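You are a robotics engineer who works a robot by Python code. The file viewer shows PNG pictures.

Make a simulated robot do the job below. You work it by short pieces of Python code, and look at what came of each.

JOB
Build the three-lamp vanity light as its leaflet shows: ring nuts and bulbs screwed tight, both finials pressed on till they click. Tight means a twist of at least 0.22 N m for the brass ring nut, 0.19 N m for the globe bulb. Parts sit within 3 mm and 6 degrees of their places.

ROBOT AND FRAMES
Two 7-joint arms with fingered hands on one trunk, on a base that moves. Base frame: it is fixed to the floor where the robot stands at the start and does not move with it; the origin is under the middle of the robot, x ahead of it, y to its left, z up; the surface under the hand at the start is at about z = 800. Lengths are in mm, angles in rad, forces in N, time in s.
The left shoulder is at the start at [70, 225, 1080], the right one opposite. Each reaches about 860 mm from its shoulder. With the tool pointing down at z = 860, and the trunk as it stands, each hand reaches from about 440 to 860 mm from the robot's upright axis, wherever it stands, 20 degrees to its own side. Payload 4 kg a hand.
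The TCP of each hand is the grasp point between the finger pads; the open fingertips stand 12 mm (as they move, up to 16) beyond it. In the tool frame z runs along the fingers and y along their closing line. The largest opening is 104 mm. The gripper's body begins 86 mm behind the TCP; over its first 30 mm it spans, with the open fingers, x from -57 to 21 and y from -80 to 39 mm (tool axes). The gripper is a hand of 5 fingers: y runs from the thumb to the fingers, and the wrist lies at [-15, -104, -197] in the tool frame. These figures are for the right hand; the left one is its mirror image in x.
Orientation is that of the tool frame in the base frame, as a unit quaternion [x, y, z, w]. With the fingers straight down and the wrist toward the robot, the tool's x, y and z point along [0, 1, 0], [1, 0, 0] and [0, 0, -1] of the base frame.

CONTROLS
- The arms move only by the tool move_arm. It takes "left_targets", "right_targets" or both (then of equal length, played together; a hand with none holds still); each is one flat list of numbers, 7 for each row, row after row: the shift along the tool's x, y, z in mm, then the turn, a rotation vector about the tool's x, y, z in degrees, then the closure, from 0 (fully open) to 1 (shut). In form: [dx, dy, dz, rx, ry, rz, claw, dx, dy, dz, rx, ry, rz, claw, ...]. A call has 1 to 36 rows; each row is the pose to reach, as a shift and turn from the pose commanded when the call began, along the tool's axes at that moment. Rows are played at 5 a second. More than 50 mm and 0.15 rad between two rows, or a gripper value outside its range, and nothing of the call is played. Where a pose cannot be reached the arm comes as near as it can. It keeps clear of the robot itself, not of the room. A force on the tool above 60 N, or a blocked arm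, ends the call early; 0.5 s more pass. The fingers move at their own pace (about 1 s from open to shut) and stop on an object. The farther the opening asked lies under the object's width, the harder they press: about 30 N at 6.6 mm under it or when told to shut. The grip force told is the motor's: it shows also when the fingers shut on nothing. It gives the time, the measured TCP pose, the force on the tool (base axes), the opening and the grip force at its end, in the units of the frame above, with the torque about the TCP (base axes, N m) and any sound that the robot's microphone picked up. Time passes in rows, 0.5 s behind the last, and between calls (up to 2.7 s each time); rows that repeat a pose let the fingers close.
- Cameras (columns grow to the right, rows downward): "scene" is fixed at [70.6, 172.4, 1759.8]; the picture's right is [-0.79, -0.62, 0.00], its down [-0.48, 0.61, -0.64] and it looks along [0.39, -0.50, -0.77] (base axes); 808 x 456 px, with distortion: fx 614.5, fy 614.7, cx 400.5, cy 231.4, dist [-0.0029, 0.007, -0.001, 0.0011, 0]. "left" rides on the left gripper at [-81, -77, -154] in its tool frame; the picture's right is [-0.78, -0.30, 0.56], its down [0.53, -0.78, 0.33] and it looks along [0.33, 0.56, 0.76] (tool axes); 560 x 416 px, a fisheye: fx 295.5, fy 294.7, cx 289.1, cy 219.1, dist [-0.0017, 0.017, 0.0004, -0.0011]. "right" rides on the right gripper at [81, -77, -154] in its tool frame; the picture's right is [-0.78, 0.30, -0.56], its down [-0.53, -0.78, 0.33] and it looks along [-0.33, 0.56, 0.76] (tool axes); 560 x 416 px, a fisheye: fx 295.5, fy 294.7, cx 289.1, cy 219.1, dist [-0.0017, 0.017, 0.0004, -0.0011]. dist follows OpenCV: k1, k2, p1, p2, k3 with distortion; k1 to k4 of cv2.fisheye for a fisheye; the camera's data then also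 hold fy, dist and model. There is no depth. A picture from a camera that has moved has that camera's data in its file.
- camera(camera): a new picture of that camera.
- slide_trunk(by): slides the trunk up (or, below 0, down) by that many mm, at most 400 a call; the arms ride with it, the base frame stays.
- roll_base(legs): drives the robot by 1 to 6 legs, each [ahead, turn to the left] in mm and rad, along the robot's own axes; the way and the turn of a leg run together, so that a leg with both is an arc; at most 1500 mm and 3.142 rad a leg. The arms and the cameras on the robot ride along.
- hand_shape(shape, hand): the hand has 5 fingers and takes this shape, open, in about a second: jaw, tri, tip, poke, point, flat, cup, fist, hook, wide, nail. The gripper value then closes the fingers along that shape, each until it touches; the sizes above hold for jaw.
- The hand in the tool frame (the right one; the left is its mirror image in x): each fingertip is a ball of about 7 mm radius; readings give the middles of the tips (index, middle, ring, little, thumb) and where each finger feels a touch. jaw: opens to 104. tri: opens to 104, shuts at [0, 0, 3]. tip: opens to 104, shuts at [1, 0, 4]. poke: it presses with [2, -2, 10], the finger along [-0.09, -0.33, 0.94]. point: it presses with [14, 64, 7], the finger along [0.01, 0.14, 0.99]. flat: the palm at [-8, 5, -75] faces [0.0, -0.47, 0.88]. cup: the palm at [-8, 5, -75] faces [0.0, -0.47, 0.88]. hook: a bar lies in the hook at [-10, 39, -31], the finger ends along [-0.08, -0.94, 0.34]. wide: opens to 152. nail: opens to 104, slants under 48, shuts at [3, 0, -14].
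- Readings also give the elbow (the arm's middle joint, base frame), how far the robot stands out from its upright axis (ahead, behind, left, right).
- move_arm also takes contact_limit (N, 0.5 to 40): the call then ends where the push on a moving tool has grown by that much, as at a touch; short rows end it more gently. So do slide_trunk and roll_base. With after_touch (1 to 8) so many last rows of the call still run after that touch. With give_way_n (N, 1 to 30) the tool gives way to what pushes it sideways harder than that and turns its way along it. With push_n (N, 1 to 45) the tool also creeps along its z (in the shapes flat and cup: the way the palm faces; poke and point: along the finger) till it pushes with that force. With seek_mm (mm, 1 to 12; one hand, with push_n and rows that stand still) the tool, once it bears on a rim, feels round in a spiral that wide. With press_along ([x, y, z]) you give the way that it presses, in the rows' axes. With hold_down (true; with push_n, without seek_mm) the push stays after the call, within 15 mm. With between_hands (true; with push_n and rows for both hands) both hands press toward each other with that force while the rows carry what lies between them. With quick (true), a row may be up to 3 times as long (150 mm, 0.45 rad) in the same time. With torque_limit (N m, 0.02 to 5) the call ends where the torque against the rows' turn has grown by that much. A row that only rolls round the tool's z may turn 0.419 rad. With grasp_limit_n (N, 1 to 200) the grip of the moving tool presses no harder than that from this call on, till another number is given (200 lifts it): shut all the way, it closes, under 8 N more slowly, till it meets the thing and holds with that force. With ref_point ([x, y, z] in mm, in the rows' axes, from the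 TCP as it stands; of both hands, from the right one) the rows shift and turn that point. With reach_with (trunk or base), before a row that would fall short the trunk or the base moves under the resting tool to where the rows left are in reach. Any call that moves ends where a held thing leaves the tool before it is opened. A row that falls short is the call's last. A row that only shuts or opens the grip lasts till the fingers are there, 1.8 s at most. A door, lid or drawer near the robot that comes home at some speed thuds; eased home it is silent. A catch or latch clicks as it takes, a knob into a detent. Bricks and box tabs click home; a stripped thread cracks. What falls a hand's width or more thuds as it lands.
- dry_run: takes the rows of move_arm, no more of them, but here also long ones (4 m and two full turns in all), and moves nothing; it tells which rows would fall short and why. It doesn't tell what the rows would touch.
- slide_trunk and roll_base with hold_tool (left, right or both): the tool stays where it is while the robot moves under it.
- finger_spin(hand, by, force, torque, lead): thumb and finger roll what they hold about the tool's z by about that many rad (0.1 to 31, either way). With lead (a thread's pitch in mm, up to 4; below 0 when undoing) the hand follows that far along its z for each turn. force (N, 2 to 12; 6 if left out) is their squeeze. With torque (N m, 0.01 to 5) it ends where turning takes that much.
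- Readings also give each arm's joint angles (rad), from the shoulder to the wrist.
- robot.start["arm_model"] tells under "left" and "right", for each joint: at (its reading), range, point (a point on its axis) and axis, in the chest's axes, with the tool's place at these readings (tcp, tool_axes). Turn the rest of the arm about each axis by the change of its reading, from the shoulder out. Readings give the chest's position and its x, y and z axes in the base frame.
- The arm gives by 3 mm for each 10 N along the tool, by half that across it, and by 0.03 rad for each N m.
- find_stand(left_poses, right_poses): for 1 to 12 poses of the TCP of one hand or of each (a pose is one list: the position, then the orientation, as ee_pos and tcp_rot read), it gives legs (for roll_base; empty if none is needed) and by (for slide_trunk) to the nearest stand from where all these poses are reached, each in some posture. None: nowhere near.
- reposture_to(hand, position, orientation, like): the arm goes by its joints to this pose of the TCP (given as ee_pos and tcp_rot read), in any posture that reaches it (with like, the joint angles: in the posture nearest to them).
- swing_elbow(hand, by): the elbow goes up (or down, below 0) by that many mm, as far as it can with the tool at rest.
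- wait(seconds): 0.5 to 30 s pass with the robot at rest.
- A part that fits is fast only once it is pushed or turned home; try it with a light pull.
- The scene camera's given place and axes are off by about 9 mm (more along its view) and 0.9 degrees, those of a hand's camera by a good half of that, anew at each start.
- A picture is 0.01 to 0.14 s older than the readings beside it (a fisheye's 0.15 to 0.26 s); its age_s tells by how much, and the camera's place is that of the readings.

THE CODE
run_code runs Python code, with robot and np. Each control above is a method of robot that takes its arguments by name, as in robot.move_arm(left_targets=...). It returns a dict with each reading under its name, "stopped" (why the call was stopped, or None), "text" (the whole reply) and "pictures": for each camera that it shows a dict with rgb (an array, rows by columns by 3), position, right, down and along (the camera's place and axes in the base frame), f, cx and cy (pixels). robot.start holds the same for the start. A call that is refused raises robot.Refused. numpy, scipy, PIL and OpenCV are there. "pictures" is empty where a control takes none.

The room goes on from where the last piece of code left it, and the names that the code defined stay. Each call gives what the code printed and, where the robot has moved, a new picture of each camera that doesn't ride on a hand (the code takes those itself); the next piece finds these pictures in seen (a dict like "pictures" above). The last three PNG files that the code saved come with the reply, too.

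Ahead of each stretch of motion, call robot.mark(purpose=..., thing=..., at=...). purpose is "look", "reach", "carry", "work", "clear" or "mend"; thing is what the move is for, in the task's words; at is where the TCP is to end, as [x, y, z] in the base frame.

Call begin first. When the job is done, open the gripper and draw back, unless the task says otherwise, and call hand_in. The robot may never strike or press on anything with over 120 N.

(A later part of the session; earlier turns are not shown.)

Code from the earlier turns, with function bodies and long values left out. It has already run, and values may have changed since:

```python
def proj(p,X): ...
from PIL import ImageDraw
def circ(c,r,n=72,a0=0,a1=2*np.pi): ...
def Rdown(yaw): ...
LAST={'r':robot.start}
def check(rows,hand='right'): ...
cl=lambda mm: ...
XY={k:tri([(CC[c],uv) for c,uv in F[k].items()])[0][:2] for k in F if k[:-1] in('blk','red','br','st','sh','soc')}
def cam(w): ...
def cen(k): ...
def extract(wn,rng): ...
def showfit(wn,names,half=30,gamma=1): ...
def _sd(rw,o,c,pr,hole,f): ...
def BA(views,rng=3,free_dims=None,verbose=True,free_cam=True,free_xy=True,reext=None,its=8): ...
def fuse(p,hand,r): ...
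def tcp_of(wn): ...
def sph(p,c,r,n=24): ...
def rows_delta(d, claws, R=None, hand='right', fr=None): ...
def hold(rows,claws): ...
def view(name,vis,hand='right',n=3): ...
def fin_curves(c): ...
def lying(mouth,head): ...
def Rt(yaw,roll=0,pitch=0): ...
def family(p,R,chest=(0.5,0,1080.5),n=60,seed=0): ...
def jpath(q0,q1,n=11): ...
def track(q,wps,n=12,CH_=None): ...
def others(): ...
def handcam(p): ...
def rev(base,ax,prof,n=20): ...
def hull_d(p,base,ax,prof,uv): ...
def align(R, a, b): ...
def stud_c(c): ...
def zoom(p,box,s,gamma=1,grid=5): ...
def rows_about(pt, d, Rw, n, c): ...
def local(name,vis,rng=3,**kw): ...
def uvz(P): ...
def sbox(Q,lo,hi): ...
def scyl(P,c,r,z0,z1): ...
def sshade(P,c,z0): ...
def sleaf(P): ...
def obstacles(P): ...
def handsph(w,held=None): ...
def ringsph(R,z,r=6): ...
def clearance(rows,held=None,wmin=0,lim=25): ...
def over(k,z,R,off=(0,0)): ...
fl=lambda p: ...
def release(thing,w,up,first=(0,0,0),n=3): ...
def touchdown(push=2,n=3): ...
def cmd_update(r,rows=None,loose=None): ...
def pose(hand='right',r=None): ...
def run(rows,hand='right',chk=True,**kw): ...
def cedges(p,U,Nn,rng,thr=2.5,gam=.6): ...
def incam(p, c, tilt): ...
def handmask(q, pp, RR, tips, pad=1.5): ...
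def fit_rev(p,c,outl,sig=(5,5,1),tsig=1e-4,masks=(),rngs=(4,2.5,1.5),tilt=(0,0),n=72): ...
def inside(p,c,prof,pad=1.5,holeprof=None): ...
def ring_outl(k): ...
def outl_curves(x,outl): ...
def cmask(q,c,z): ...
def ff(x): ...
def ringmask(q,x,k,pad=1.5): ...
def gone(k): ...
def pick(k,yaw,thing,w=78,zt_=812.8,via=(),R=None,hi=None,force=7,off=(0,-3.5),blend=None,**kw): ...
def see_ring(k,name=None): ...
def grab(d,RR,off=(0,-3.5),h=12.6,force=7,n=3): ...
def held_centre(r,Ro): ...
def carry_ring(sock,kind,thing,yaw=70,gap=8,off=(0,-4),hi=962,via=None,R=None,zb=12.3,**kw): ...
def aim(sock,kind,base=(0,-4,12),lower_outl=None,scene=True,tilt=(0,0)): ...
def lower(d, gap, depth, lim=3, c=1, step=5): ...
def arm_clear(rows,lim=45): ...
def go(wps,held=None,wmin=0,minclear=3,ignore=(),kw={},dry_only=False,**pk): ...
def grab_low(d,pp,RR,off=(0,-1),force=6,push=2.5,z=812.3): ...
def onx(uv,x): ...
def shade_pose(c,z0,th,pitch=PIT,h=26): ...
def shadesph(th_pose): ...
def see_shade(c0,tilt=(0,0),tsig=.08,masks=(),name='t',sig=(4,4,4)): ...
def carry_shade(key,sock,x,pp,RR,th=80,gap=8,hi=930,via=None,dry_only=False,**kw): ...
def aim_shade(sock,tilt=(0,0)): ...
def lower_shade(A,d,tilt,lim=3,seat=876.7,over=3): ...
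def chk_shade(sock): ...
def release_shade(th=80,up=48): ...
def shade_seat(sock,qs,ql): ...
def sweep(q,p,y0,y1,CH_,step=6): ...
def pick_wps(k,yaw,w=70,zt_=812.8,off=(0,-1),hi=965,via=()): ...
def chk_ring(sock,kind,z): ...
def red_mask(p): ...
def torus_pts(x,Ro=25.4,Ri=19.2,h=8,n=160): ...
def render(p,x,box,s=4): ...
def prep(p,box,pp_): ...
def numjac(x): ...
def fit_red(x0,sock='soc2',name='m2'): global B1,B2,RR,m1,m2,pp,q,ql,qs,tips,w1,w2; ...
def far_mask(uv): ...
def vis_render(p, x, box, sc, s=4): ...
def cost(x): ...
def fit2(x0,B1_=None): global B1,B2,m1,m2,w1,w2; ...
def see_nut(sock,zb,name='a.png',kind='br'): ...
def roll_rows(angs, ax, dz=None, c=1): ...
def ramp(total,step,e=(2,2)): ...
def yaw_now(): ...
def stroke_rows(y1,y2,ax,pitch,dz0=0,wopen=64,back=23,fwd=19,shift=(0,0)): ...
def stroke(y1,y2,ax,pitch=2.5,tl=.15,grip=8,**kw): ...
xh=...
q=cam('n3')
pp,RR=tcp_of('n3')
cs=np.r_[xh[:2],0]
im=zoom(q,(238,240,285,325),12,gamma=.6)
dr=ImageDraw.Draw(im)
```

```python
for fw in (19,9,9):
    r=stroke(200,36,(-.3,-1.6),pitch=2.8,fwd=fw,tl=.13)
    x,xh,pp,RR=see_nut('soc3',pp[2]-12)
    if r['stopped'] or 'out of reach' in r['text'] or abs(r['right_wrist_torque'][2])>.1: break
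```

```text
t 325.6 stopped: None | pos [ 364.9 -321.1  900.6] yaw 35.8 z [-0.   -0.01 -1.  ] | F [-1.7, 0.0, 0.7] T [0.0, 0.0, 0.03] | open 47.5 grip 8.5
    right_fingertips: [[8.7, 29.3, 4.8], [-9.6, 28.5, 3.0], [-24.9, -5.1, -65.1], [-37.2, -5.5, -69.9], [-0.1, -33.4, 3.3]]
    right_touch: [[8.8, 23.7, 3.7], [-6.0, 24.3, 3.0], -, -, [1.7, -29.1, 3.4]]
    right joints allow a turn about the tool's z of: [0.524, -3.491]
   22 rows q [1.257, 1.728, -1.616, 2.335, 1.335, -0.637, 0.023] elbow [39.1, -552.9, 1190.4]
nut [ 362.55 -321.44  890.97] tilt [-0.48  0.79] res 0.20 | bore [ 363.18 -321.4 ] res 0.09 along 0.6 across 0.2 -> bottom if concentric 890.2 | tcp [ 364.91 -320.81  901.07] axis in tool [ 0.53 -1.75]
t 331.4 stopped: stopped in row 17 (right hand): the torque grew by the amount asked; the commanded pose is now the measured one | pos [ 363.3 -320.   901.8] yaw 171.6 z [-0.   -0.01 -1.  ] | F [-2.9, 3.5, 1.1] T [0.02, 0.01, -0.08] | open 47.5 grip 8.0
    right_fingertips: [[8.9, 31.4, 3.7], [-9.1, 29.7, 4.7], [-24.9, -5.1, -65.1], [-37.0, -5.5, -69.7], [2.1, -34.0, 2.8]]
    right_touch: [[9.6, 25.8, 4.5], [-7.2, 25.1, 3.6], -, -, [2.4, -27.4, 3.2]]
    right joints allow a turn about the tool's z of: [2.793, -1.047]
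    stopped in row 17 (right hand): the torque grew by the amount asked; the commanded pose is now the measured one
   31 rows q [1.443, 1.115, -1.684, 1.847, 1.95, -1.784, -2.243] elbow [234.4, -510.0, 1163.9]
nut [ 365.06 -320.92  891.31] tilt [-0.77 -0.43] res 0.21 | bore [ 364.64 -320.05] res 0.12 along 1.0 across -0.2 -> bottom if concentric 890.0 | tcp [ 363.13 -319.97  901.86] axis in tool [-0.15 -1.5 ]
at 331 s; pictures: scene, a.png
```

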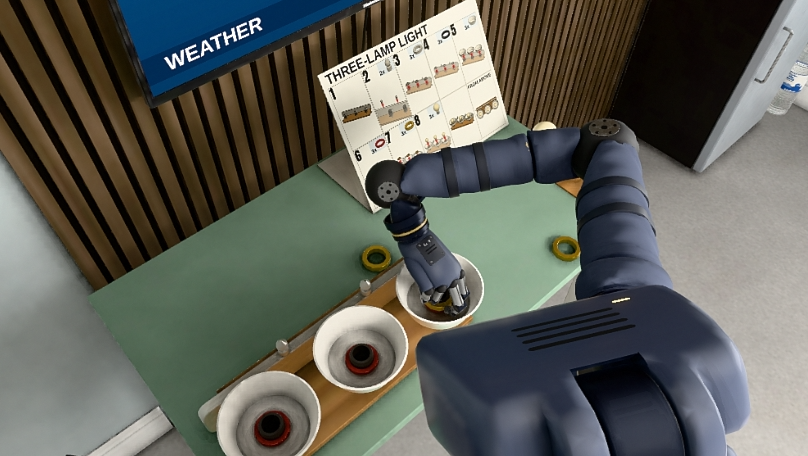

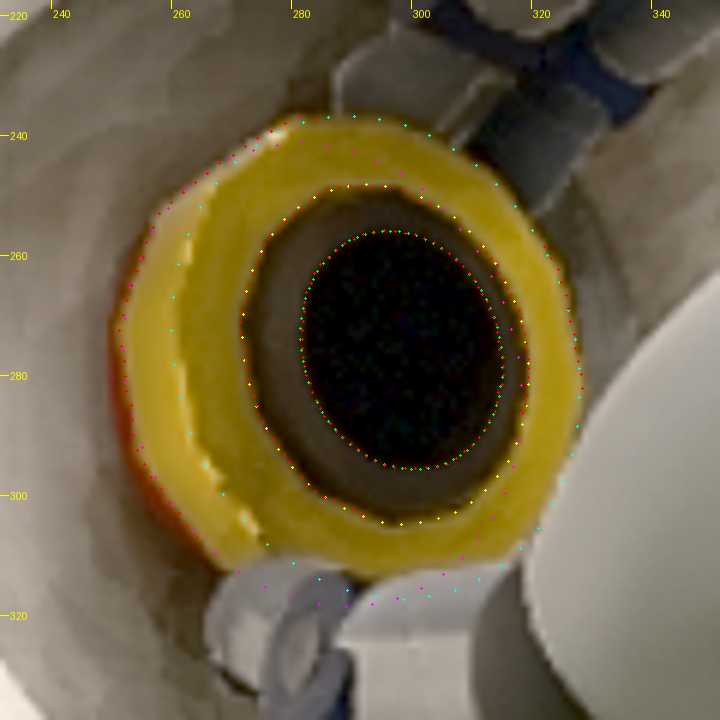

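```python
R=pose()[1]; sh=(R.T@np.array([-.6,.7,0]))[:2]
angs=np.cumsum([1.5]+[3]*15); rows=np.array(roll_rows(angs,(-.2,-1.5))); rows[:,:2]+=sh
r=run(rows,torque_limit=0.30,grasp_limit_n=12)
```

```text
t 333.7 stopped: stopped in row 7 (right hand): the torque grew by the amount asked; the commanded pose is now the measured one | pos [ 363.5 -319.7  901.7] yaw 157.0 z [-0.   -0.01 -1.  ] | F [1.1, 2.9, 0.1] T [0.0, 0.03, 0.31] | open 45.2 grip 12.1
    right_fingertips: [[9.5, 29.3, 4.3], [-8.9, 28.6, 4.3], [-24.7, -4.4, -65.9], [-37.1, -4.9, -70.6], [-1.4, -32.1, 3.2]]
    right_touch: [[8.9, 25.3, 3.9], [-7.8, 23.8, 4.0], -, -, [-1.1, -28.1, 2.9]]
    right joints allow a turn about the tool's z of: [2.618, -1.396]
    stopped in row 7 (right hand): the torque grew by the amount asked; the commanded pose is now the measured one
at 334 s; pictures: scene
```

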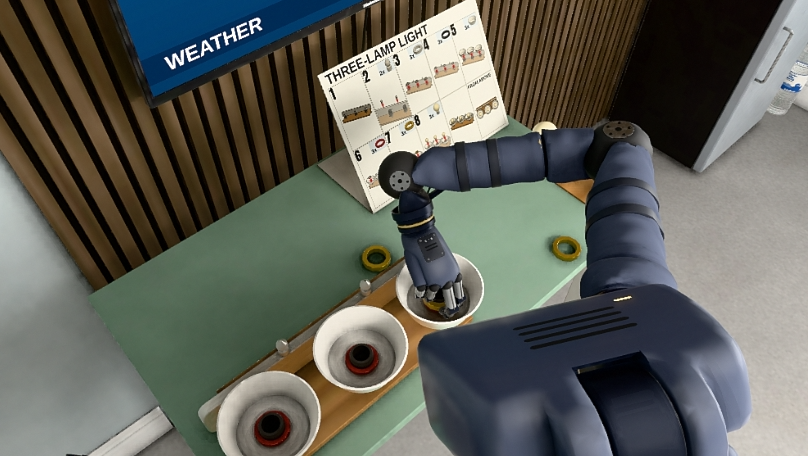

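```python
x,xh,pp,RR=see_nut('soc3',890)
CH=np.array(LAST['r']['chest position']); q0=np.array(LAST['r']['right_joint angles']); p0,R0_=pose()
for yk in (70,85):
  print('pick',yk)
  q1=track(q0,[(np.r_[p0[:2],965],157),(np.r_[XY['br3'],950],yk),(np.r_[XY['br3'],813],yk),(np.r_[XY['br3'],960],yk),(np.r_[XY['soc2'],960],180),(np.r_[XY['soc2'],910],180)])
for o_ in (sweep(q1,np.r_[XY['soc2'],905],180,250,CH,step=5)[::-1]+sweep(q1,np.r_[XY['soc2'],905],180,-20,CH,step=5))[::3]: print(o_[0],o_[1],o_[2].round(),o_[3].round())
```

```text
nut [ 364.08 -322.32  891.39] tilt [-0.87 -0.29] res 0.25 | bore [ 363.79 -321.37] res 0.09 along 1.0 across -0.1 -> bottom if concentric 890.0 | tcp [ 363.09 -319.97  901.62] axis in tool [ 1.01 -1.19]
pick 70
True [ 363. -320.  965.] [ 1.53  1.19 -1.59  1.86  2.11 -1.82 -2.01] elbow [ 210. -524. 1180.] wrist [ 465. -347. 1162.]
True [ 262. -620.  950.] [ 1.5   1.88 -1.66  1.33  2.26 -1.58 -1.82] elbow [ -10. -545. 1191.] wrist [ 240. -723. 1147.]
True [ 262. -620.  813.] [ 1.45  1.7  -2.12  1.17  2.54 -1.26 -2.16] elbow [  42. -554. 1180.] wrist [ 240. -723. 1010.]
True [ 262. -620.  960.] [ 1.51  1.88 -1.63  1.33  2.25 -1.6  -1.8 ] elbow [ -12. -545. 1191.] wrist [ 240. -723. 1157.]
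True [ 391. -154.  960.] [ 1.52  0.65 -1.6   1.78  2.11 -1.79 -1.96] elbow [ 344. -409. 1173.] wrist [ 496. -139. 1157.]
True [ 391. -154.  910.] [ 1.44  0.64 -1.65  1.75  2.02 -1.73 -2.01] elbow [ 344. -406. 1150.] wrist [ 496. -139. 1107.]
pick 85
True [ 363. -320.  965.] [ 1.53  1.19 -1.59  1.86  2.11 -1.82 -2.01] elbow [ 210. -524. 1180.] wrist [ 465. -347. 1162.]
True [ 262. -620.  950.] [ 1.49  1.8  -1.65  1.27  2.21 -1.72 -2.02] elbow [  14. -550. 1190.] wrist [ 268. -725. 1147.]
True [ 262. -620.  813.] [ 1.36  1.62 -2.04  1.1   2.48 -1.38 -2.34] elbow [  69. -555. 1178.] wrist [ 267. -725. 1011.]
True [ 262. -620.  960.] [ 1.51  1.81 -1.63  1.27  2.2  -1.75 -2.  ] elbow [  13. -550. 1189.] wrist [ 267. -725. 1157.]
True [ 391. -154.  960.] [ 1.53  0.65 -1.6   1.78  2.11 -1.79 -1.96] elbow [ 344. -409. 1174.] wrist [ 496. -139. 1157.]
True [ 391. -154.  910.] [ 1.45  0.64 -1.65  1.75  2.03 -1.72 -2.02] elbow [ 344. -406. 1151.] wrist [ 496. -139. 1107.]
250.0 [ 1.53  0.45 -1.8   1.95  1.64 -1.98 -2.83] [ 375. -351. 1170.] [ 413.  -50. 1102.]
235.0 [ 1.49  0.47 -1.75  1.87  1.73 -1.97 -2.65] [ 372. -357. 1160.] [ 439.  -59. 1102.]
220.0 [ 1.48  0.5  -1.72  1.81  1.83 -1.93 -2.48] [ 368. -366. 1156.] [ 462.  -75. 1102.]
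205.0 [ 1.46  0.54 -1.69  1.77  1.91 -1.87 -2.31] [ 361. -378. 1153.] [ 480.  -96. 1102.]
190.0 [ 1.45  0.6  -1.67  1.75  1.98 -1.78 -2.13] [ 352. -394. 1150.] [ 492. -121. 1102.]
180.0 [ 1.44  0.64 -1.66  1.75  2.02 -1.72 -2.02] [ 344. -406. 1149.] [ 496. -139. 1102.]
165.0 [ 1.42  0.71 -1.64  1.76  2.06 -1.61 -1.85] [ 330. -425. 1147.] [ 496. -166. 1102.]
150.0 [ 1.41  0.79 -1.62  1.8   2.07 -1.48 -1.67] [ 313. -445. 1147.] [ 489. -193. 1102.]
135.0 [ 1.4   0.87 -1.62  1.86  2.07 -1.33 -1.48] [ 294. -465. 1148.] [ 476. -217. 1102.]
120.0 [ 1.4   0.96 -1.62  1.94  2.03 -1.18 -1.27] [ 273. -483. 1150.] [ 456. -237. 1102.]
105.0 [ 1.4   1.04 -1.64  2.03  1.94 -1.02 -1.02] [ 252. -498. 1154.] [ 433. -251. 1102.]
90.0 [ 1.41  1.11 -1.67  2.12  1.79 -0.87 -0.72] [ 234. -510. 1158.] [ 406. -258. 1102.]
75.0 [ 1.42  1.16 -1.71  2.22  1.55 -0.77 -0.32] [ 219. -518. 1162.] [ 379. -258. 1102.]
60.0 [ 1.41  1.18 -1.72  2.31  1.23 -0.76  0.16] [ 211. -522. 1161.] [ 352. -252. 1102.]
45.0 [ 1.36  1.18 -1.69  2.39  0.93 -0.86  0.62] [ 212. -522. 1154.] [ 328. -238. 1102.]
30.0 [ 1.3   1.13 -1.65  2.46  0.71 -1.05  1.  ] [ 223. -515. 1143.] [ 308. -219. 1102.]
at 334 s; pictures: a.png
```

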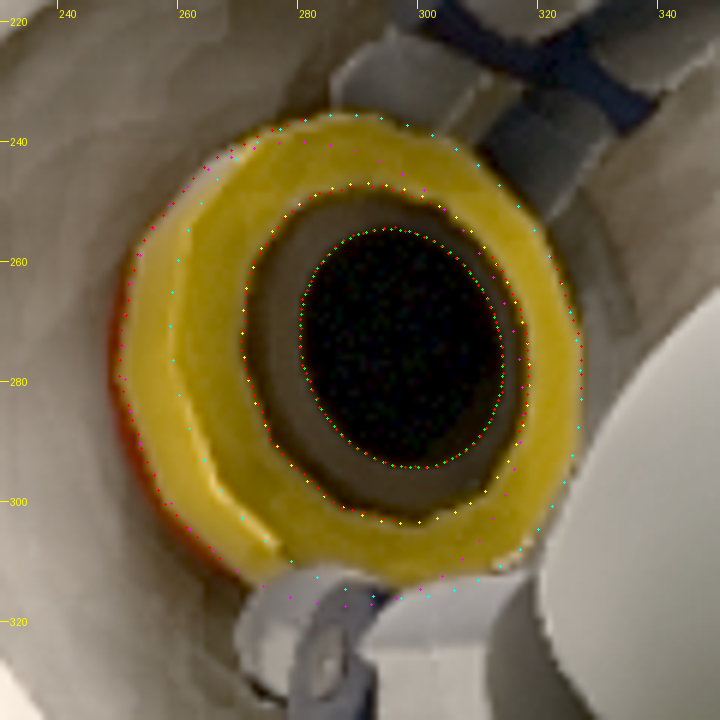

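```python
gone('br2')
r=release('brass ring nut',64,60)
r=pick('br3',92,'brass ring nut',w=74,off=(0,-1.5),hi=950,via=[(np.r_[pose()[0][:2]+[-25,-80],966],Rdown(135),cl(68))],blend=[40,70,0],w_=None) if False else pick('br3',92,'brass ring nut',w=74,off=(0,-1.5),hi=962,blend=[80,0])
```

```text
t 335.7 stopped: None | pos [ 361.9 -321.7  960.6] yaw 156.6 z [-0.   -0.01 -1.  ] | F [0.1, 0.5, 0.4] T [0.01, 0.01, 0.0] | open 63.5 grip 0.1
    right_fingertips: [[8.6, 38.5, 4.6], [-9.2, 38.9, 4.1], [-24.6, -7.2, -56.1], [-37.3, -7.5, -62.6], [0.2, -39.8, 3.2]]
    right joints allow a turn about the tool's z of: [2.443, -1.396]
14 rows; clearance {} arm {} elbow to [  76. -555. 1178.] [ 1.32  1.6  -1.99  1.09  2.43 -1.44 -2.41]
t 339.0 stopped: None | pos [ 258.9 -619.6  815.6] yaw 91.8 z [ 0. -0. -1.] | F [-0.3, 0.6, 0.4] T [0.03, 0.01, 0.01] | open 74.2 grip 0.1
    right_fingertips: [[8.7, 44.2, 4.7], [-9.3, 44.1, 3.8], [-24.6, -7.2, -56.1], [-37.3, -7.5, -62.6], [0.1, -45.0, 2.3]]
    right joints allow a turn about the tool's z of: [2.269, -1.047]
   q [1.26, 1.613, -1.922, 1.107, 2.424, -1.436, -2.398] elbow [70.6, -551.8, 1176.1]
at 339 s; pictures: scene
```

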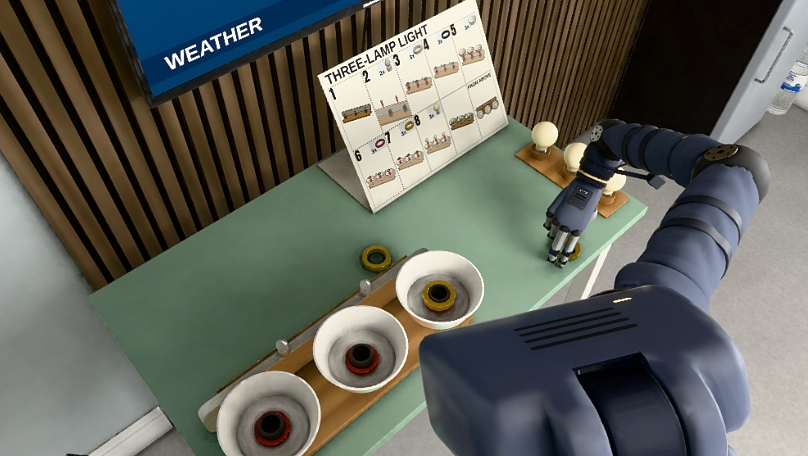

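```python
d,pp,RR=see_ring('br3'); view('b3',[])
assert np.hypot(*(RR.T@d)[:2])<6
d[2]=800-(pp[2]+pose()[0][2])/2
r=grab(d,RR,off=(0,-1.5),h=12.6,force=7)
rows=carry_ring('soc2','br','brass ring nut',yaw=205,off=(0,-2),zb=12,hi=960,gap=6,dry_only=True)
```

```text
ring at [ 260.32 -619.    800.04] map [ 261.67 -620.13] in tool [-0.85  0.08 15.92] res 0.28 tcp [ 259.45 -619.05  815.96]
t 341.6 stopped: None | pos [ 260.2 -617.5  812.5] yaw 91.8 z [ 0. -0. -1.] | F [0.6, 0.1, 0.7] T [0.0, 0.0, 0.01] | open 48.2 grip 6.9
    right_fingertips: [[9.1, 30.2, 3.5], [-9.3, 31.3, 4.0], [-24.9, -6.3, -62.3], [-35.9, -7.1, -68.6], [0.6, -33.7, 3.2]]
    right_touch: [[7.8, 24.8, 4.3], [-7.3, 26.0, 3.5], -, -, [-0.5, -28.6, 2.8]]
    right joints allow a turn about the tool's z of: [2.269, -1.047]
21 rows; clearance {'sh3': (23.3, 12, [18.0, -10.0, 7.0]), 'sh2': (19.9, 21, [-9.0, 44.0, -20.0]), 'soc2': (4.9, 21, [10.0, -18.0, 7.0])} arm {} elbow to [ 358. -382. 1143.] [ 1.43  0.55 -1.59  1.79  1.92 -1.94 -2.26]
(True, 'every row is in reach')
at 342 s; pictures: scene, a.png
```

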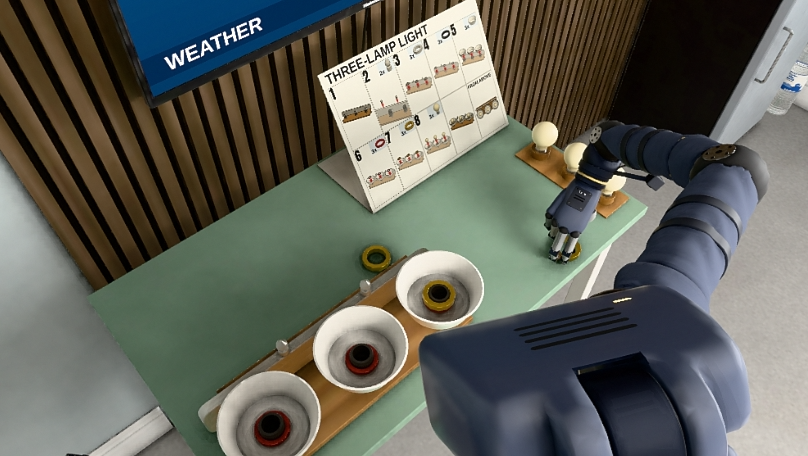

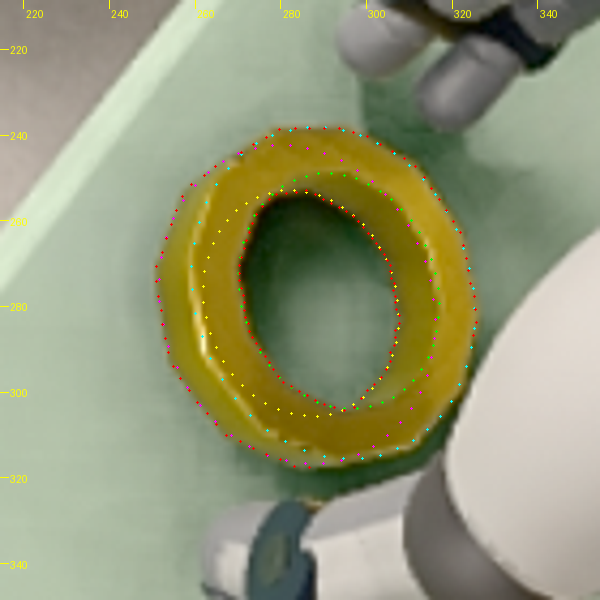

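```python
r=carry_ring('soc2','br','brass ring nut',yaw=200,off=(0,-1.8),zb=12,hi=962,gap=6)
```

```text
21 rows; clearance {'sh2': (19.8, 21, [-9.0, 44.0, -20.0]), 'soc2': (4.9, 21, [10.0, -18.0, 7.0])} arm {} elbow to [ 356. -387. 1143.] [ 1.43  0.57 -1.58  1.78  1.94 -1.91 -2.2 ]
t 346.3 stopped: None | pos [ 389.4 -151.1  925. ] yaw -160.2 z [ 0.01  0.   -1.  ] | F [-0.2, 0.3, -0.2] T [0.03, 0.01, -0.05] | open 48.2 grip 6.8
    right_fingertips: [[9.1, 30.2, 3.5], [-9.3, 31.3, 4.0], [-25.0, -4.0, -65.2], [-36.9, -6.5, -70.6], [0.6, -33.7, 3.2]]
    right_touch: [[6.5, 25.7, 3.7], [-6.9, 26.3, 4.5], -, -, [0.5, -28.5, 3.1]]
    right joints allow a turn about the tool's z of: [3.142, -1.047]
   q [1.628, 0.55, -1.833, 1.784, 2.059, -1.749, -2.276] elbow [359.2, -380.0, 1194.0]
at 346 s; pictures: scene
```

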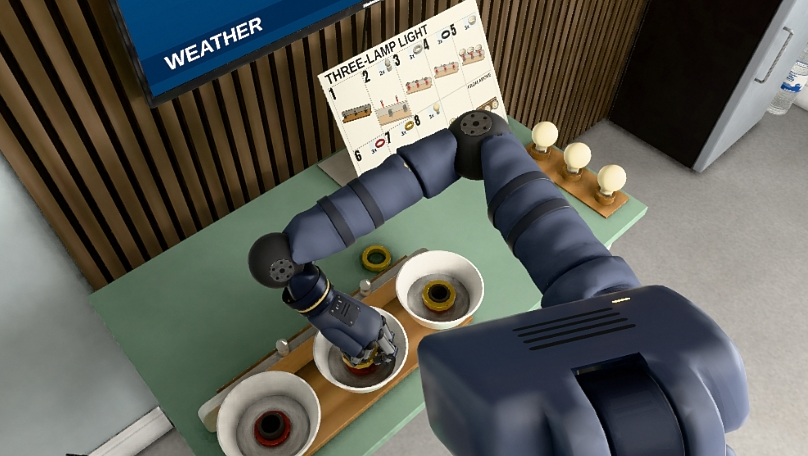

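```python
A=aim('soc2','br',base=(0,-1.8,11.5),lower_outl=889); print(A['a'],A['b'])
```

```text
tcp [ 389.22 -151.12  925.13] ring [ 391.76 -149.71  914.89] tilt [ 0.04 -1.73] res 0.31 in tool [-0.43 -2.82 10.26]
  socket-ring by tube [-1.71 -2.45] along 0.4 across 3.0 res 0.26 n 39
  socket-ring by hole [-1.34 -2.52] along 0.0 across 2.9 res 0.21 n 33
  socket-ring by map [-1.27 -3.03] along -0.3 across 3.3 res 0.00 n 0
  socket-ring by scene [ 1.75 -4.15] along -3.5 across 2.9 res 0.55 n 98
[-0.89  0.46] [-0.46 -0.89]
at 346 s; pictures: a.png
```

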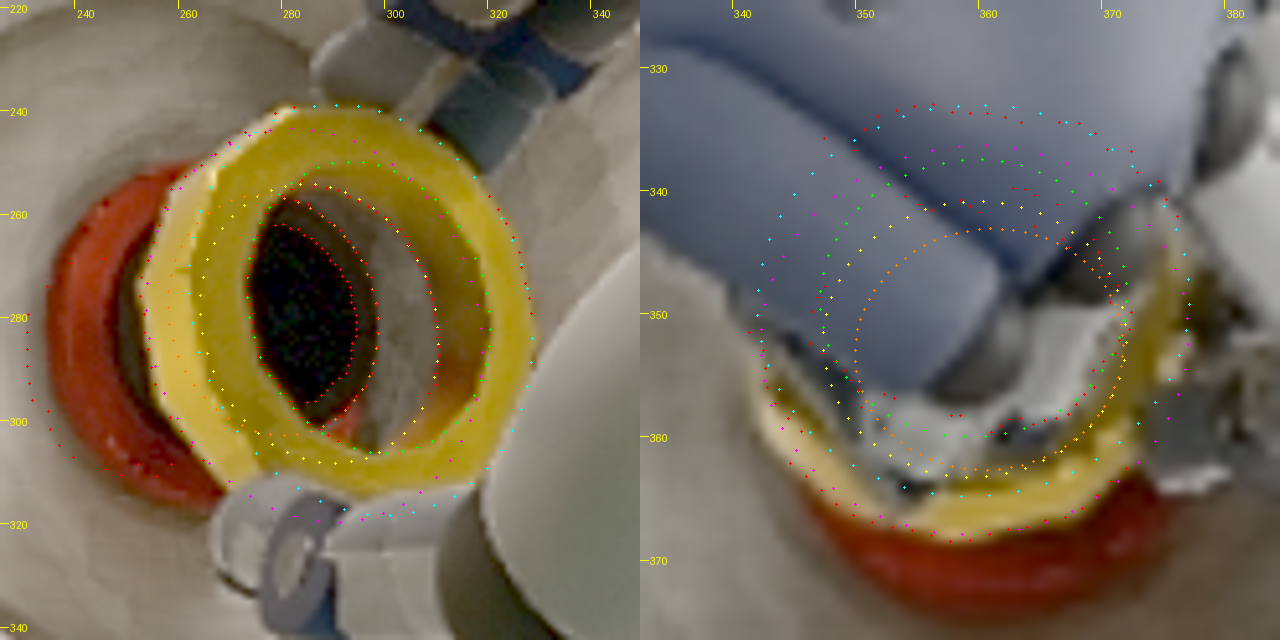

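```python
print(LAST['r']['clock'],pose()[0],LAST['r']['right_opening'])
assert abs(LAST['r']['clock']-346.3)<.2
robot.mark(purpose='carry',thing='brass ring nut',at=fl(np.r_[XY['soc2'],911]))
r=lower((-1.1,-2.8),8.3,19,lim=3,step=3)
```

```text
346.3 [ 388.98 -152.66  923.2 ] 48.2
t 348.4 stopped: stopped in row 8 (right hand): the force on the tool changed by as much as was asked; the commanded pose now lies on the row's line, as far along as the tool got | pos [ 388.1 -157.4  911.6] yaw -160.2 z [ 0.    0.01 -1.  ] | F [-0.1, -0.7, -0.5] T [-0.01, 0.0, 0.06] | open 48.4 grip 7.1
    right_fingertips: [[7.9, 28.7, 4.1], [-9.4, 29.6, 3.7], [-25.0, -4.0, -65.2], [-36.9, -6.5, -70.6], [-0.4, -34.8, 3.5]]
    right_touch: [[8.3, 24.2, 3.8], [-7.9, 24.9, 4.7], -, -, [-0.2, -29.4, 2.4]]
    right joints allow a turn about the tool's z of: [3.142, -1.047]
    stopped in row 8 (right hand): the force on the tool changed by as much as was asked; the commanded pose now lies on the row's line, as far along as the tool got
at 348 s; pictures: scene
```

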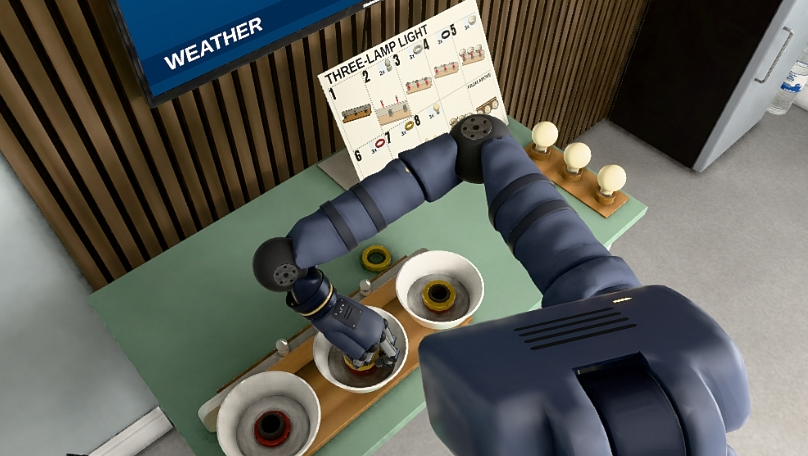

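```python
x,xh,pp,RR=see_nut('soc2',900)
```

```text
nut [ 392.25 -154.58  901.8 ] tilt [-0.87 -1.62] res 0.22 | bore [ 390.62 -153.82] res 0.19 along 1.8 across 0.1 -> bottom if concentric 899.4 | tcp [ 389.13 -156.39  911.84] axis in tool [-1.92 -2.27]
at 348 s; pictures: a.png
```

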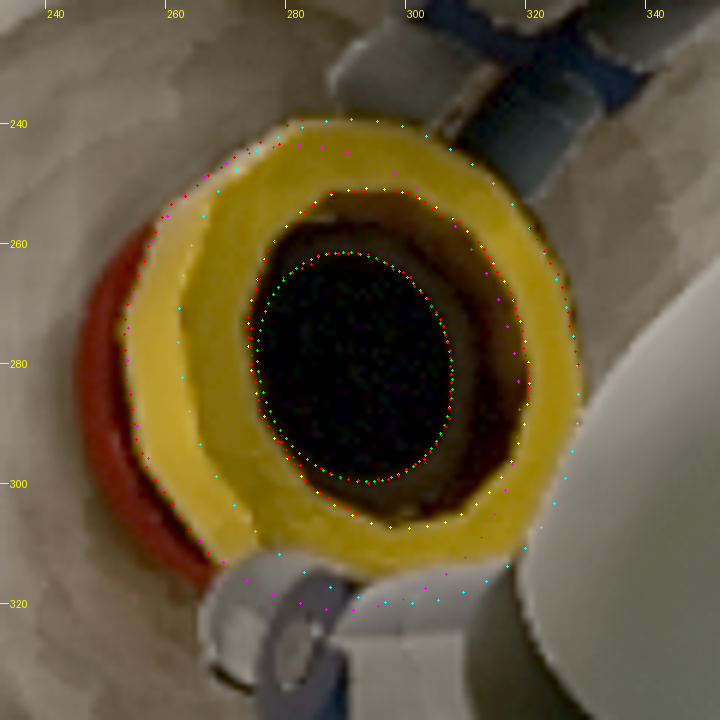

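```python
robot.mark(purpose='work',thing='brass ring nut',at=fl(np.r_[XY['soc2'],901.5]))
rows=roll_rows(ramp(yaw_now()-45,15),(-1.5,-2.1))
r=run(rows,push_n=3,torque_limit=0.2); print(r['right_joint angles'],r['right_elbow'])
x,xh,pp,RR=see_nut('soc2',898)
def nut_h(x,xh,pp,RR):
    qpos=pp+RR@np.array([81,-77,-154.]); a=pp[:2]-qpos[:2]; a/=np.linalg.norm(a)
    return x[2]-((xh[:2]-x[:2])@a)/(np.linalg.norm(x[:2]-qpos[:2])/(qpos[2]-x[2]-12))
AXT=(RR.T@(np.r_[xh[:2],pp[2]]-pp))[:2]; print(nut_h(x,xh,pp,RR),AXT)
rows=stroke_rows(225,45,AXT,2.8); print(len(rows),check(rows),clearance(rows,wmin=48),arm_clear(rows))
```

```text
t 351.3 stopped: None | pos [ 391.6 -151.5  908.8] yaw 45.2 z [ 0.    0.01 -1.  ] | F [1.1, -1.5, 1.8] T [-0.03, 0.03, 0.05] | open 48.3 grip 6.7
    right_fingertips: [[7.9, 28.7, 4.1], [-9.4, 29.6, 3.7], [-25.0, -4.0, -65.2], [-36.9, -6.5, -70.6], [-1.5, -34.3, 3.2]]
    right_touch: [[7.1, 24.8, 3.6], [-6.8, 24.9, 4.1], -, -, [-0.8, -28.4, 2.9]]
    right joints allow a turn about the tool's z of: [2.094, -3.84]
[1.463, 1.169, -1.778, 2.402, 0.935, -0.836, 0.646] [212.6, -521.1, 1165.8]
nut [ 390.01 -154.26  899.76] tilt [-0.33  1.74] res 0.25 | bore [ 391.72 -154.01] res 0.17 along 1.7 across 0.3 -> bottom if concentric 897.5 | tcp [ 391.53 -151.51  909.74] axis in tool [-1.9  -1.64]
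897.4226982811178 [-1.9  -1.64]
22 (True, 'every row is in reach') {'soc2': (np.float64(1.6), 14, [0.0, -31.0, 3.0]), 'sh2': (np.float64(7.4), 5, [9.0, 48.0, -20.0])} ({}, array([ 1.57,  1.15, -1.91,  2.4 ,  0.91, -0.8 ,  0.7 ]), array([ 220.89, -518.83, 1178.52]))
at 351 s; pictures: scene, a.png
```

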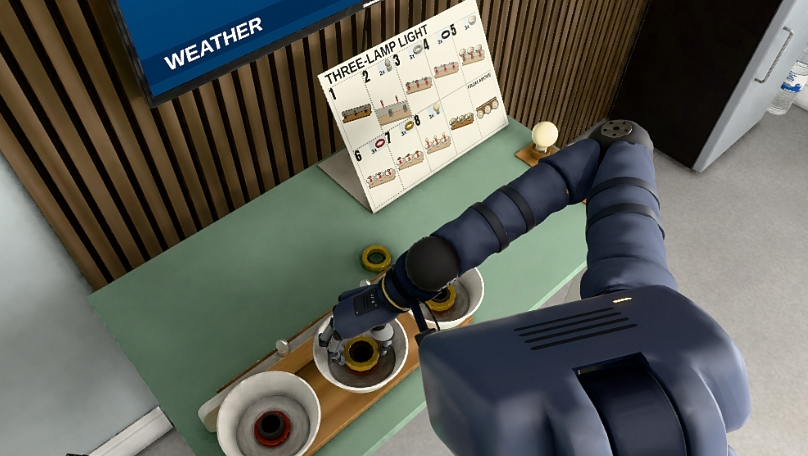

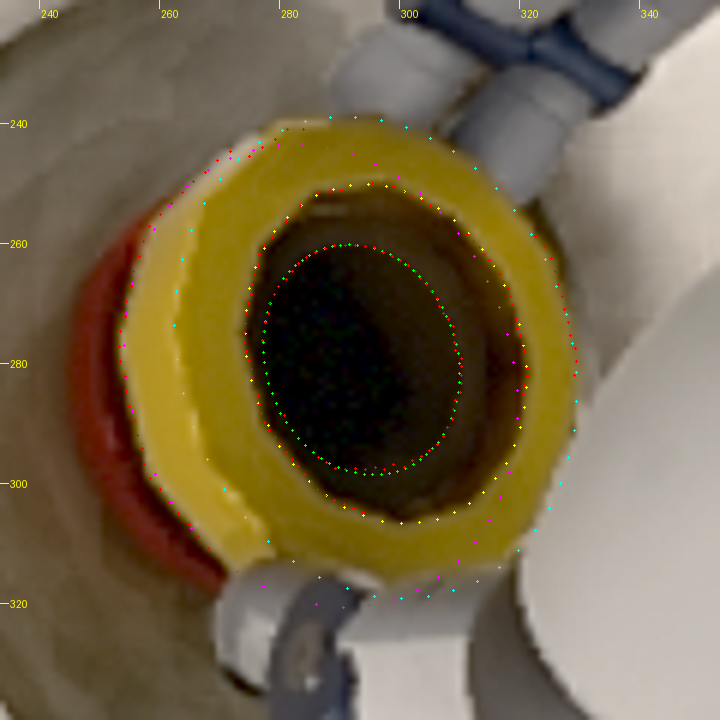

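```python
AX0=np.array([-.4,-1.6])
def run_down(sock,y1,y2,h,shift=(0,0),seat=890.0,pitch=2.85,margin=40):
    global x,xh,pp,RR
    while (h-seat)/pitch*360>(y1-y2)+margin:
        r=stroke(y1,y2,AX0,pitch=pitch,tl=.15,shift=shift); shift=(0,0)
        x,xh,pp,RR=see_nut(sock,h-1.4); h=nut_h(x,xh,pp,RR)
        if r['stopped'] or 'out of reach' in r['text'] or abs(r['right_wrist_torque'][2])>.12: print('STOP'); break
    print('height',h,'angle left',(h-seat)/pitch*360); return h
h=run_down('soc2',225,45,897.5,shift=(-1.3,0))
```

```text
t 357.6 stopped: None | pos [ 392.9 -152.5  906.4] yaw 44.7 z [-0.  0. -1.] | F [-0.8, 0.5, 0.7] T [0.04, -0.03, 0.03] | open 47.3 grip 8.4
    right_fingertips: [[9.0, 28.3, 4.1], [-8.6, 28.8, 4.4], [-25.0, -4.0, -65.2], [-36.9, -6.5, -70.6], [-0.2, -34.1, 2.7]]
    right_touch: [[8.2, 24.8, 4.1], [-7.4, 24.6, 4.1], -, -, [1.0, -29.2, 2.4]]
    right joints allow a turn about the tool's z of: [2.094, -3.84]
   22 rows q [1.534, 1.161, -1.862, 2.396, 0.923, -0.813, 0.677] elbow [218.8, -518.5, 1175.2]
nut [ 390.43 -153.72  897.66] tilt [-0.05  1.14] res 0.24 | bore [ 391.5  -153.52] res 0.23 along 1.1 across 0.2 -> bottom if concentric 896.2 | tcp [ 392.47 -152.28  907.41] axis in tool [-0.2  -1.56]
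t 364.8 stopped: None | pos [ 392.5 -151.8  906.5] yaw 44.7 z [-0.    0.01 -1.  ] | F [-0.2, -0.2, 1.9] T [-0.01, -0.02, 0.02] | open 47.1 grip 8.4
    right_fingertips: [[9.0, 28.3, 4.1], [-8.6, 28.8, 4.4], [-24.2, -5.0, -65.6], [-36.6, -6.1, -70.8], [0.0, -34.8, 3.2]]
    right_touch: [[8.4, 23.8, 4.2], [-7.0, 23.4, 4.4], -, -, [0.9, -28.8, 2.8]]
    right joints allow a turn about the tool's z of: [2.094, -3.84]
   22 rows q [1.466, 1.166, -1.805, 2.389, 0.92, -0.822, 0.658] elbow [216.8, -519.9, 1166.2]
nut [ 390.6  -153.17  896.15] tilt [0.5  1.21] res 0.23 | bore [ 391.69 -153.19] res 0.13 along 1.1 across 0.0 -> bottom if concentric 894.7 | tcp [ 392.5  -151.77  906.19] axis in tool [-0.43 -1.57]
t 371.9 stopped: None | pos [ 392.3 -153.2  904.4] yaw 45.1 z [ 0.    0.01 -1.  ] | F [1.3, 0.7, 0.3] T [0.01, -0.01, 0.06] | open 47.2 grip 8.1
    right_fingertips: [[9.0, 28.3, 4.1], [-8.6, 28.8, 4.4], [-25.1, -5.0, -64.9], [-36.4, -6.3, -70.5], [-1.5, -35.1, 2.4]]
    right_touch: [[8.3, 24.6, 4.4], [-9.0, 24.7, 3.8], -, -, [0.6, -29.3, 3.6]]
    right joints allow a turn about the tool's z of: [2.094, -3.84]
   22 rows q [1.496, 1.166, -1.829, 2.396, 0.916, -0.815, 0.663] elbow [216.8, -519.9, 1166.2]
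nut [ 390.53 -154.47  894.17] tilt [0.05 0.85] res 0.23 | bore [ 391.21 -154.38] res 0.15 along 0.7 across 0.1 -> bottom if concentric 893.3 | tcp [ 392.28 -152.84  904.36] axis in tool [-0.34 -1.85]
t 379.1 stopped: None | pos [ 392.  -154.2  903.6] yaw 44.7 z [ 0.  0. -1.] | F [-0.1, -1.1, 0.2] T [-0.07, 0.03, 0.02] | open 47.7 grip 8.3
    right_fingertips: [[9.0, 28.3, 4.1], [-8.6, 28.8, 4.4], [-25.3, -4.9, -66.7], [-37.1, -5.4, -70.1], [-0.1, -33.1, 3.1]]
    right_touch: [[8.7, 25.5, 3.5], [-7.9, 25.0, 4.5], -, -, [1.3, -29.4, 3.3]]
    right joints allow a turn about the tool's z of: [2.094, -3.84]
   22 rows q [1.499, 1.164, -1.834, 2.398, 0.909, -0.817, 0.672] elbow [218.1, -520.7, 1164.0]
nut [ 390.42 -154.48  893.96] tilt [0.55 0.82] res 0.22 | bore [ 391.97 -154.65] res 0.23 along 1.6 across -0.1 -> bottom if concentric 891.9 | tcp [ 391.73 -153.1   903.97] axis in tool [-1.27 -0.92]
t 385.8 stopped: None | pos [ 392.7 -152.7  902.6] yaw 45.2 z [-0.    0.01 -1.  ] | F [0.7, 0.1, 0.8] T [-0.02, 0.05, 0.06] | open 46.8 grip 8.1
    right_fingertips: [[9.0, 28.3, 4.1], [-8.3, 28.4, 4.5], [-25.5, -4.6, -66.6], [-37.2, -5.7, -70.2], [-0.6, -34.1, 3.2]]
    right_touch: [[7.4, 24.1, 4.3], [-9.0, 24.8, 3.0], -, -, [-1.3, -29.2, 2.6]]
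    right joints allow a turn about the tool's z of: [2.094, -3.84]
   22 rows q [1.497, 1.162, -1.847, 2.389, 0.909, -0.803, 0.663] elbow [218.9, -520.2, 1167.1]
nut [ 390.1  -154.08  892.06] tilt [0.14 0.95] res 0.24 | bore [ 391.31 -154.12] res 0.14 along 1.2 across -0.0 -> bottom if concentric 890.4 | tcp [ 391.98 -152.51  902.02] axis in tool [-0.66 -1.61]
height 890.3808575469111 angle left 48.10832171508656
at 386 s; pictures: scene, a.png
```

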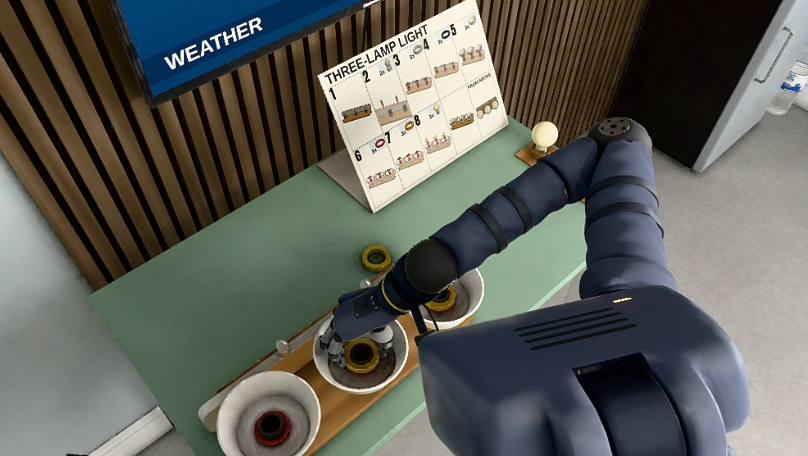

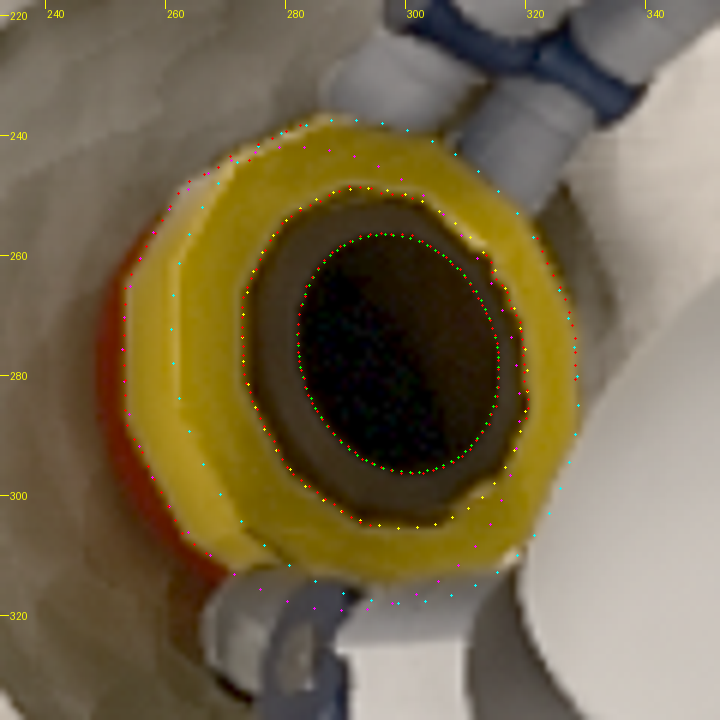

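```python
def final_stroke(y1,y2,tl,grip=12,step=4,ax=None,pitch=2.85,wopen=64,shift=(0,0)):
    ax=AX0 if ax is None else ax
    y0=yaw_now(); a1=-ramp(y1-y0,23,(1.5,1.5)); n=min(34-len(a1),int((y1-y2)/step)+1)
    a2=a1[-1]+np.cumsum([step/2]+[step]*(n-1)); angs=np.r_[0,a1,a1[-1],a2]
    rows=np.array(roll_rows(angs,ax,np.r_[np.zeros(len(a1)+2),(a2-a1[-1])/360*pitch],[cl(wopen)]*(1+len(a1))+[1]*(1+n))); rows[:,:2]+=np.array(shift)
    return run(rows,torque_limit=tl,grasp_limit_n=grip)
r=final_stroke(157,45,.20)
x,xh,pp,RR=see_nut('soc2',890)
```

```text
t 394.5 stopped: stopped in row 28 (right hand): the torque grew by the amount asked; the commanded pose is now the measured one | pos [ 393.4 -152.7  900.4] yaw 83.6 z [ 0.  0. -1.] | F [3.1, 1.2, 0.6] T [0.01, -0.02, 0.17] | open 45.8 grip 11.6
    right_fingertips: [[9.0, 28.3, 4.1], [-8.7, 27.5, 4.2], [-25.5, -4.6, -66.6], [-36.7, -5.4, -70.4], [-0.6, -34.1, 3.2]]
    right_touch: [[7.9, 25.2, 4.2], [-6.5, 24.2, 3.7], -, -, [0.3, -29.0, 3.0]]
    right joints allow a turn about the tool's z of: [2.618, -3.142]
    stopped in row 28 (right hand): the torque grew by the amount asked; the commanded pose is now the measured one
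nut [ 390.72 -154.11  891.57] tilt [-0.33  0.83] res 0.19 | bore [ 391.65 -153.55] res 0.13 along 1.1 across -0.1 -> bottom if concentric 890.1 | tcp [ 393.26 -152.24  900.43] axis in tool [ 1.46 -1.49]
at 395 s; pictures: scene, a.png
```

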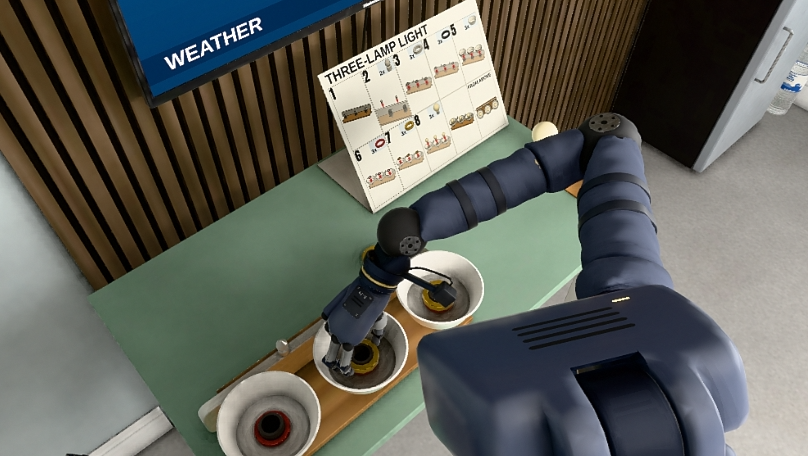

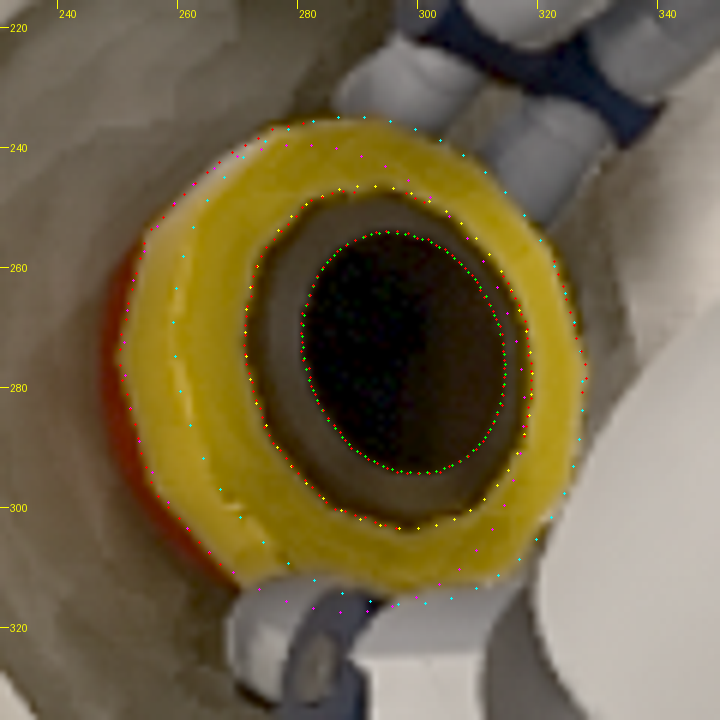

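```python
def snug(deg,tl,grip=12,step=1.75,ax=None):
    n=max(2,int(round(deg/step))); angs=np.linspace(0,deg,n+1)[1:]
    return run(roll_rows(angs,AX0 if ax is None else ax),torque_limit=tl,grasp_limit_n=grip)
r=snug(7,.22)
```

```text
t 395.6 stopped: None | pos [ 393.4 -152.8  900.9] yaw 76.7 z [ 0.01  0.01 -1.  ] | F [3.1, -0.7, 0.3] T [0.02, 0.0, 0.32] | open 45.8 grip 12.3
    right_fingertips: [[9.0, 28.3, 4.1], [-8.7, 27.5, 4.2], [-25.5, -4.6, -66.6], [-36.7, -5.4, -70.4], [-2.1, -33.6, 2.8]]
    right_touch: [[7.6, 24.8, 3.8], [-7.7, 24.8, 3.5], -, -, [-1.0, -28.7, 3.5]]
    right joints allow a turn about the tool's z of: [2.618, -3.142]
at 396 s; pictures: scene
```

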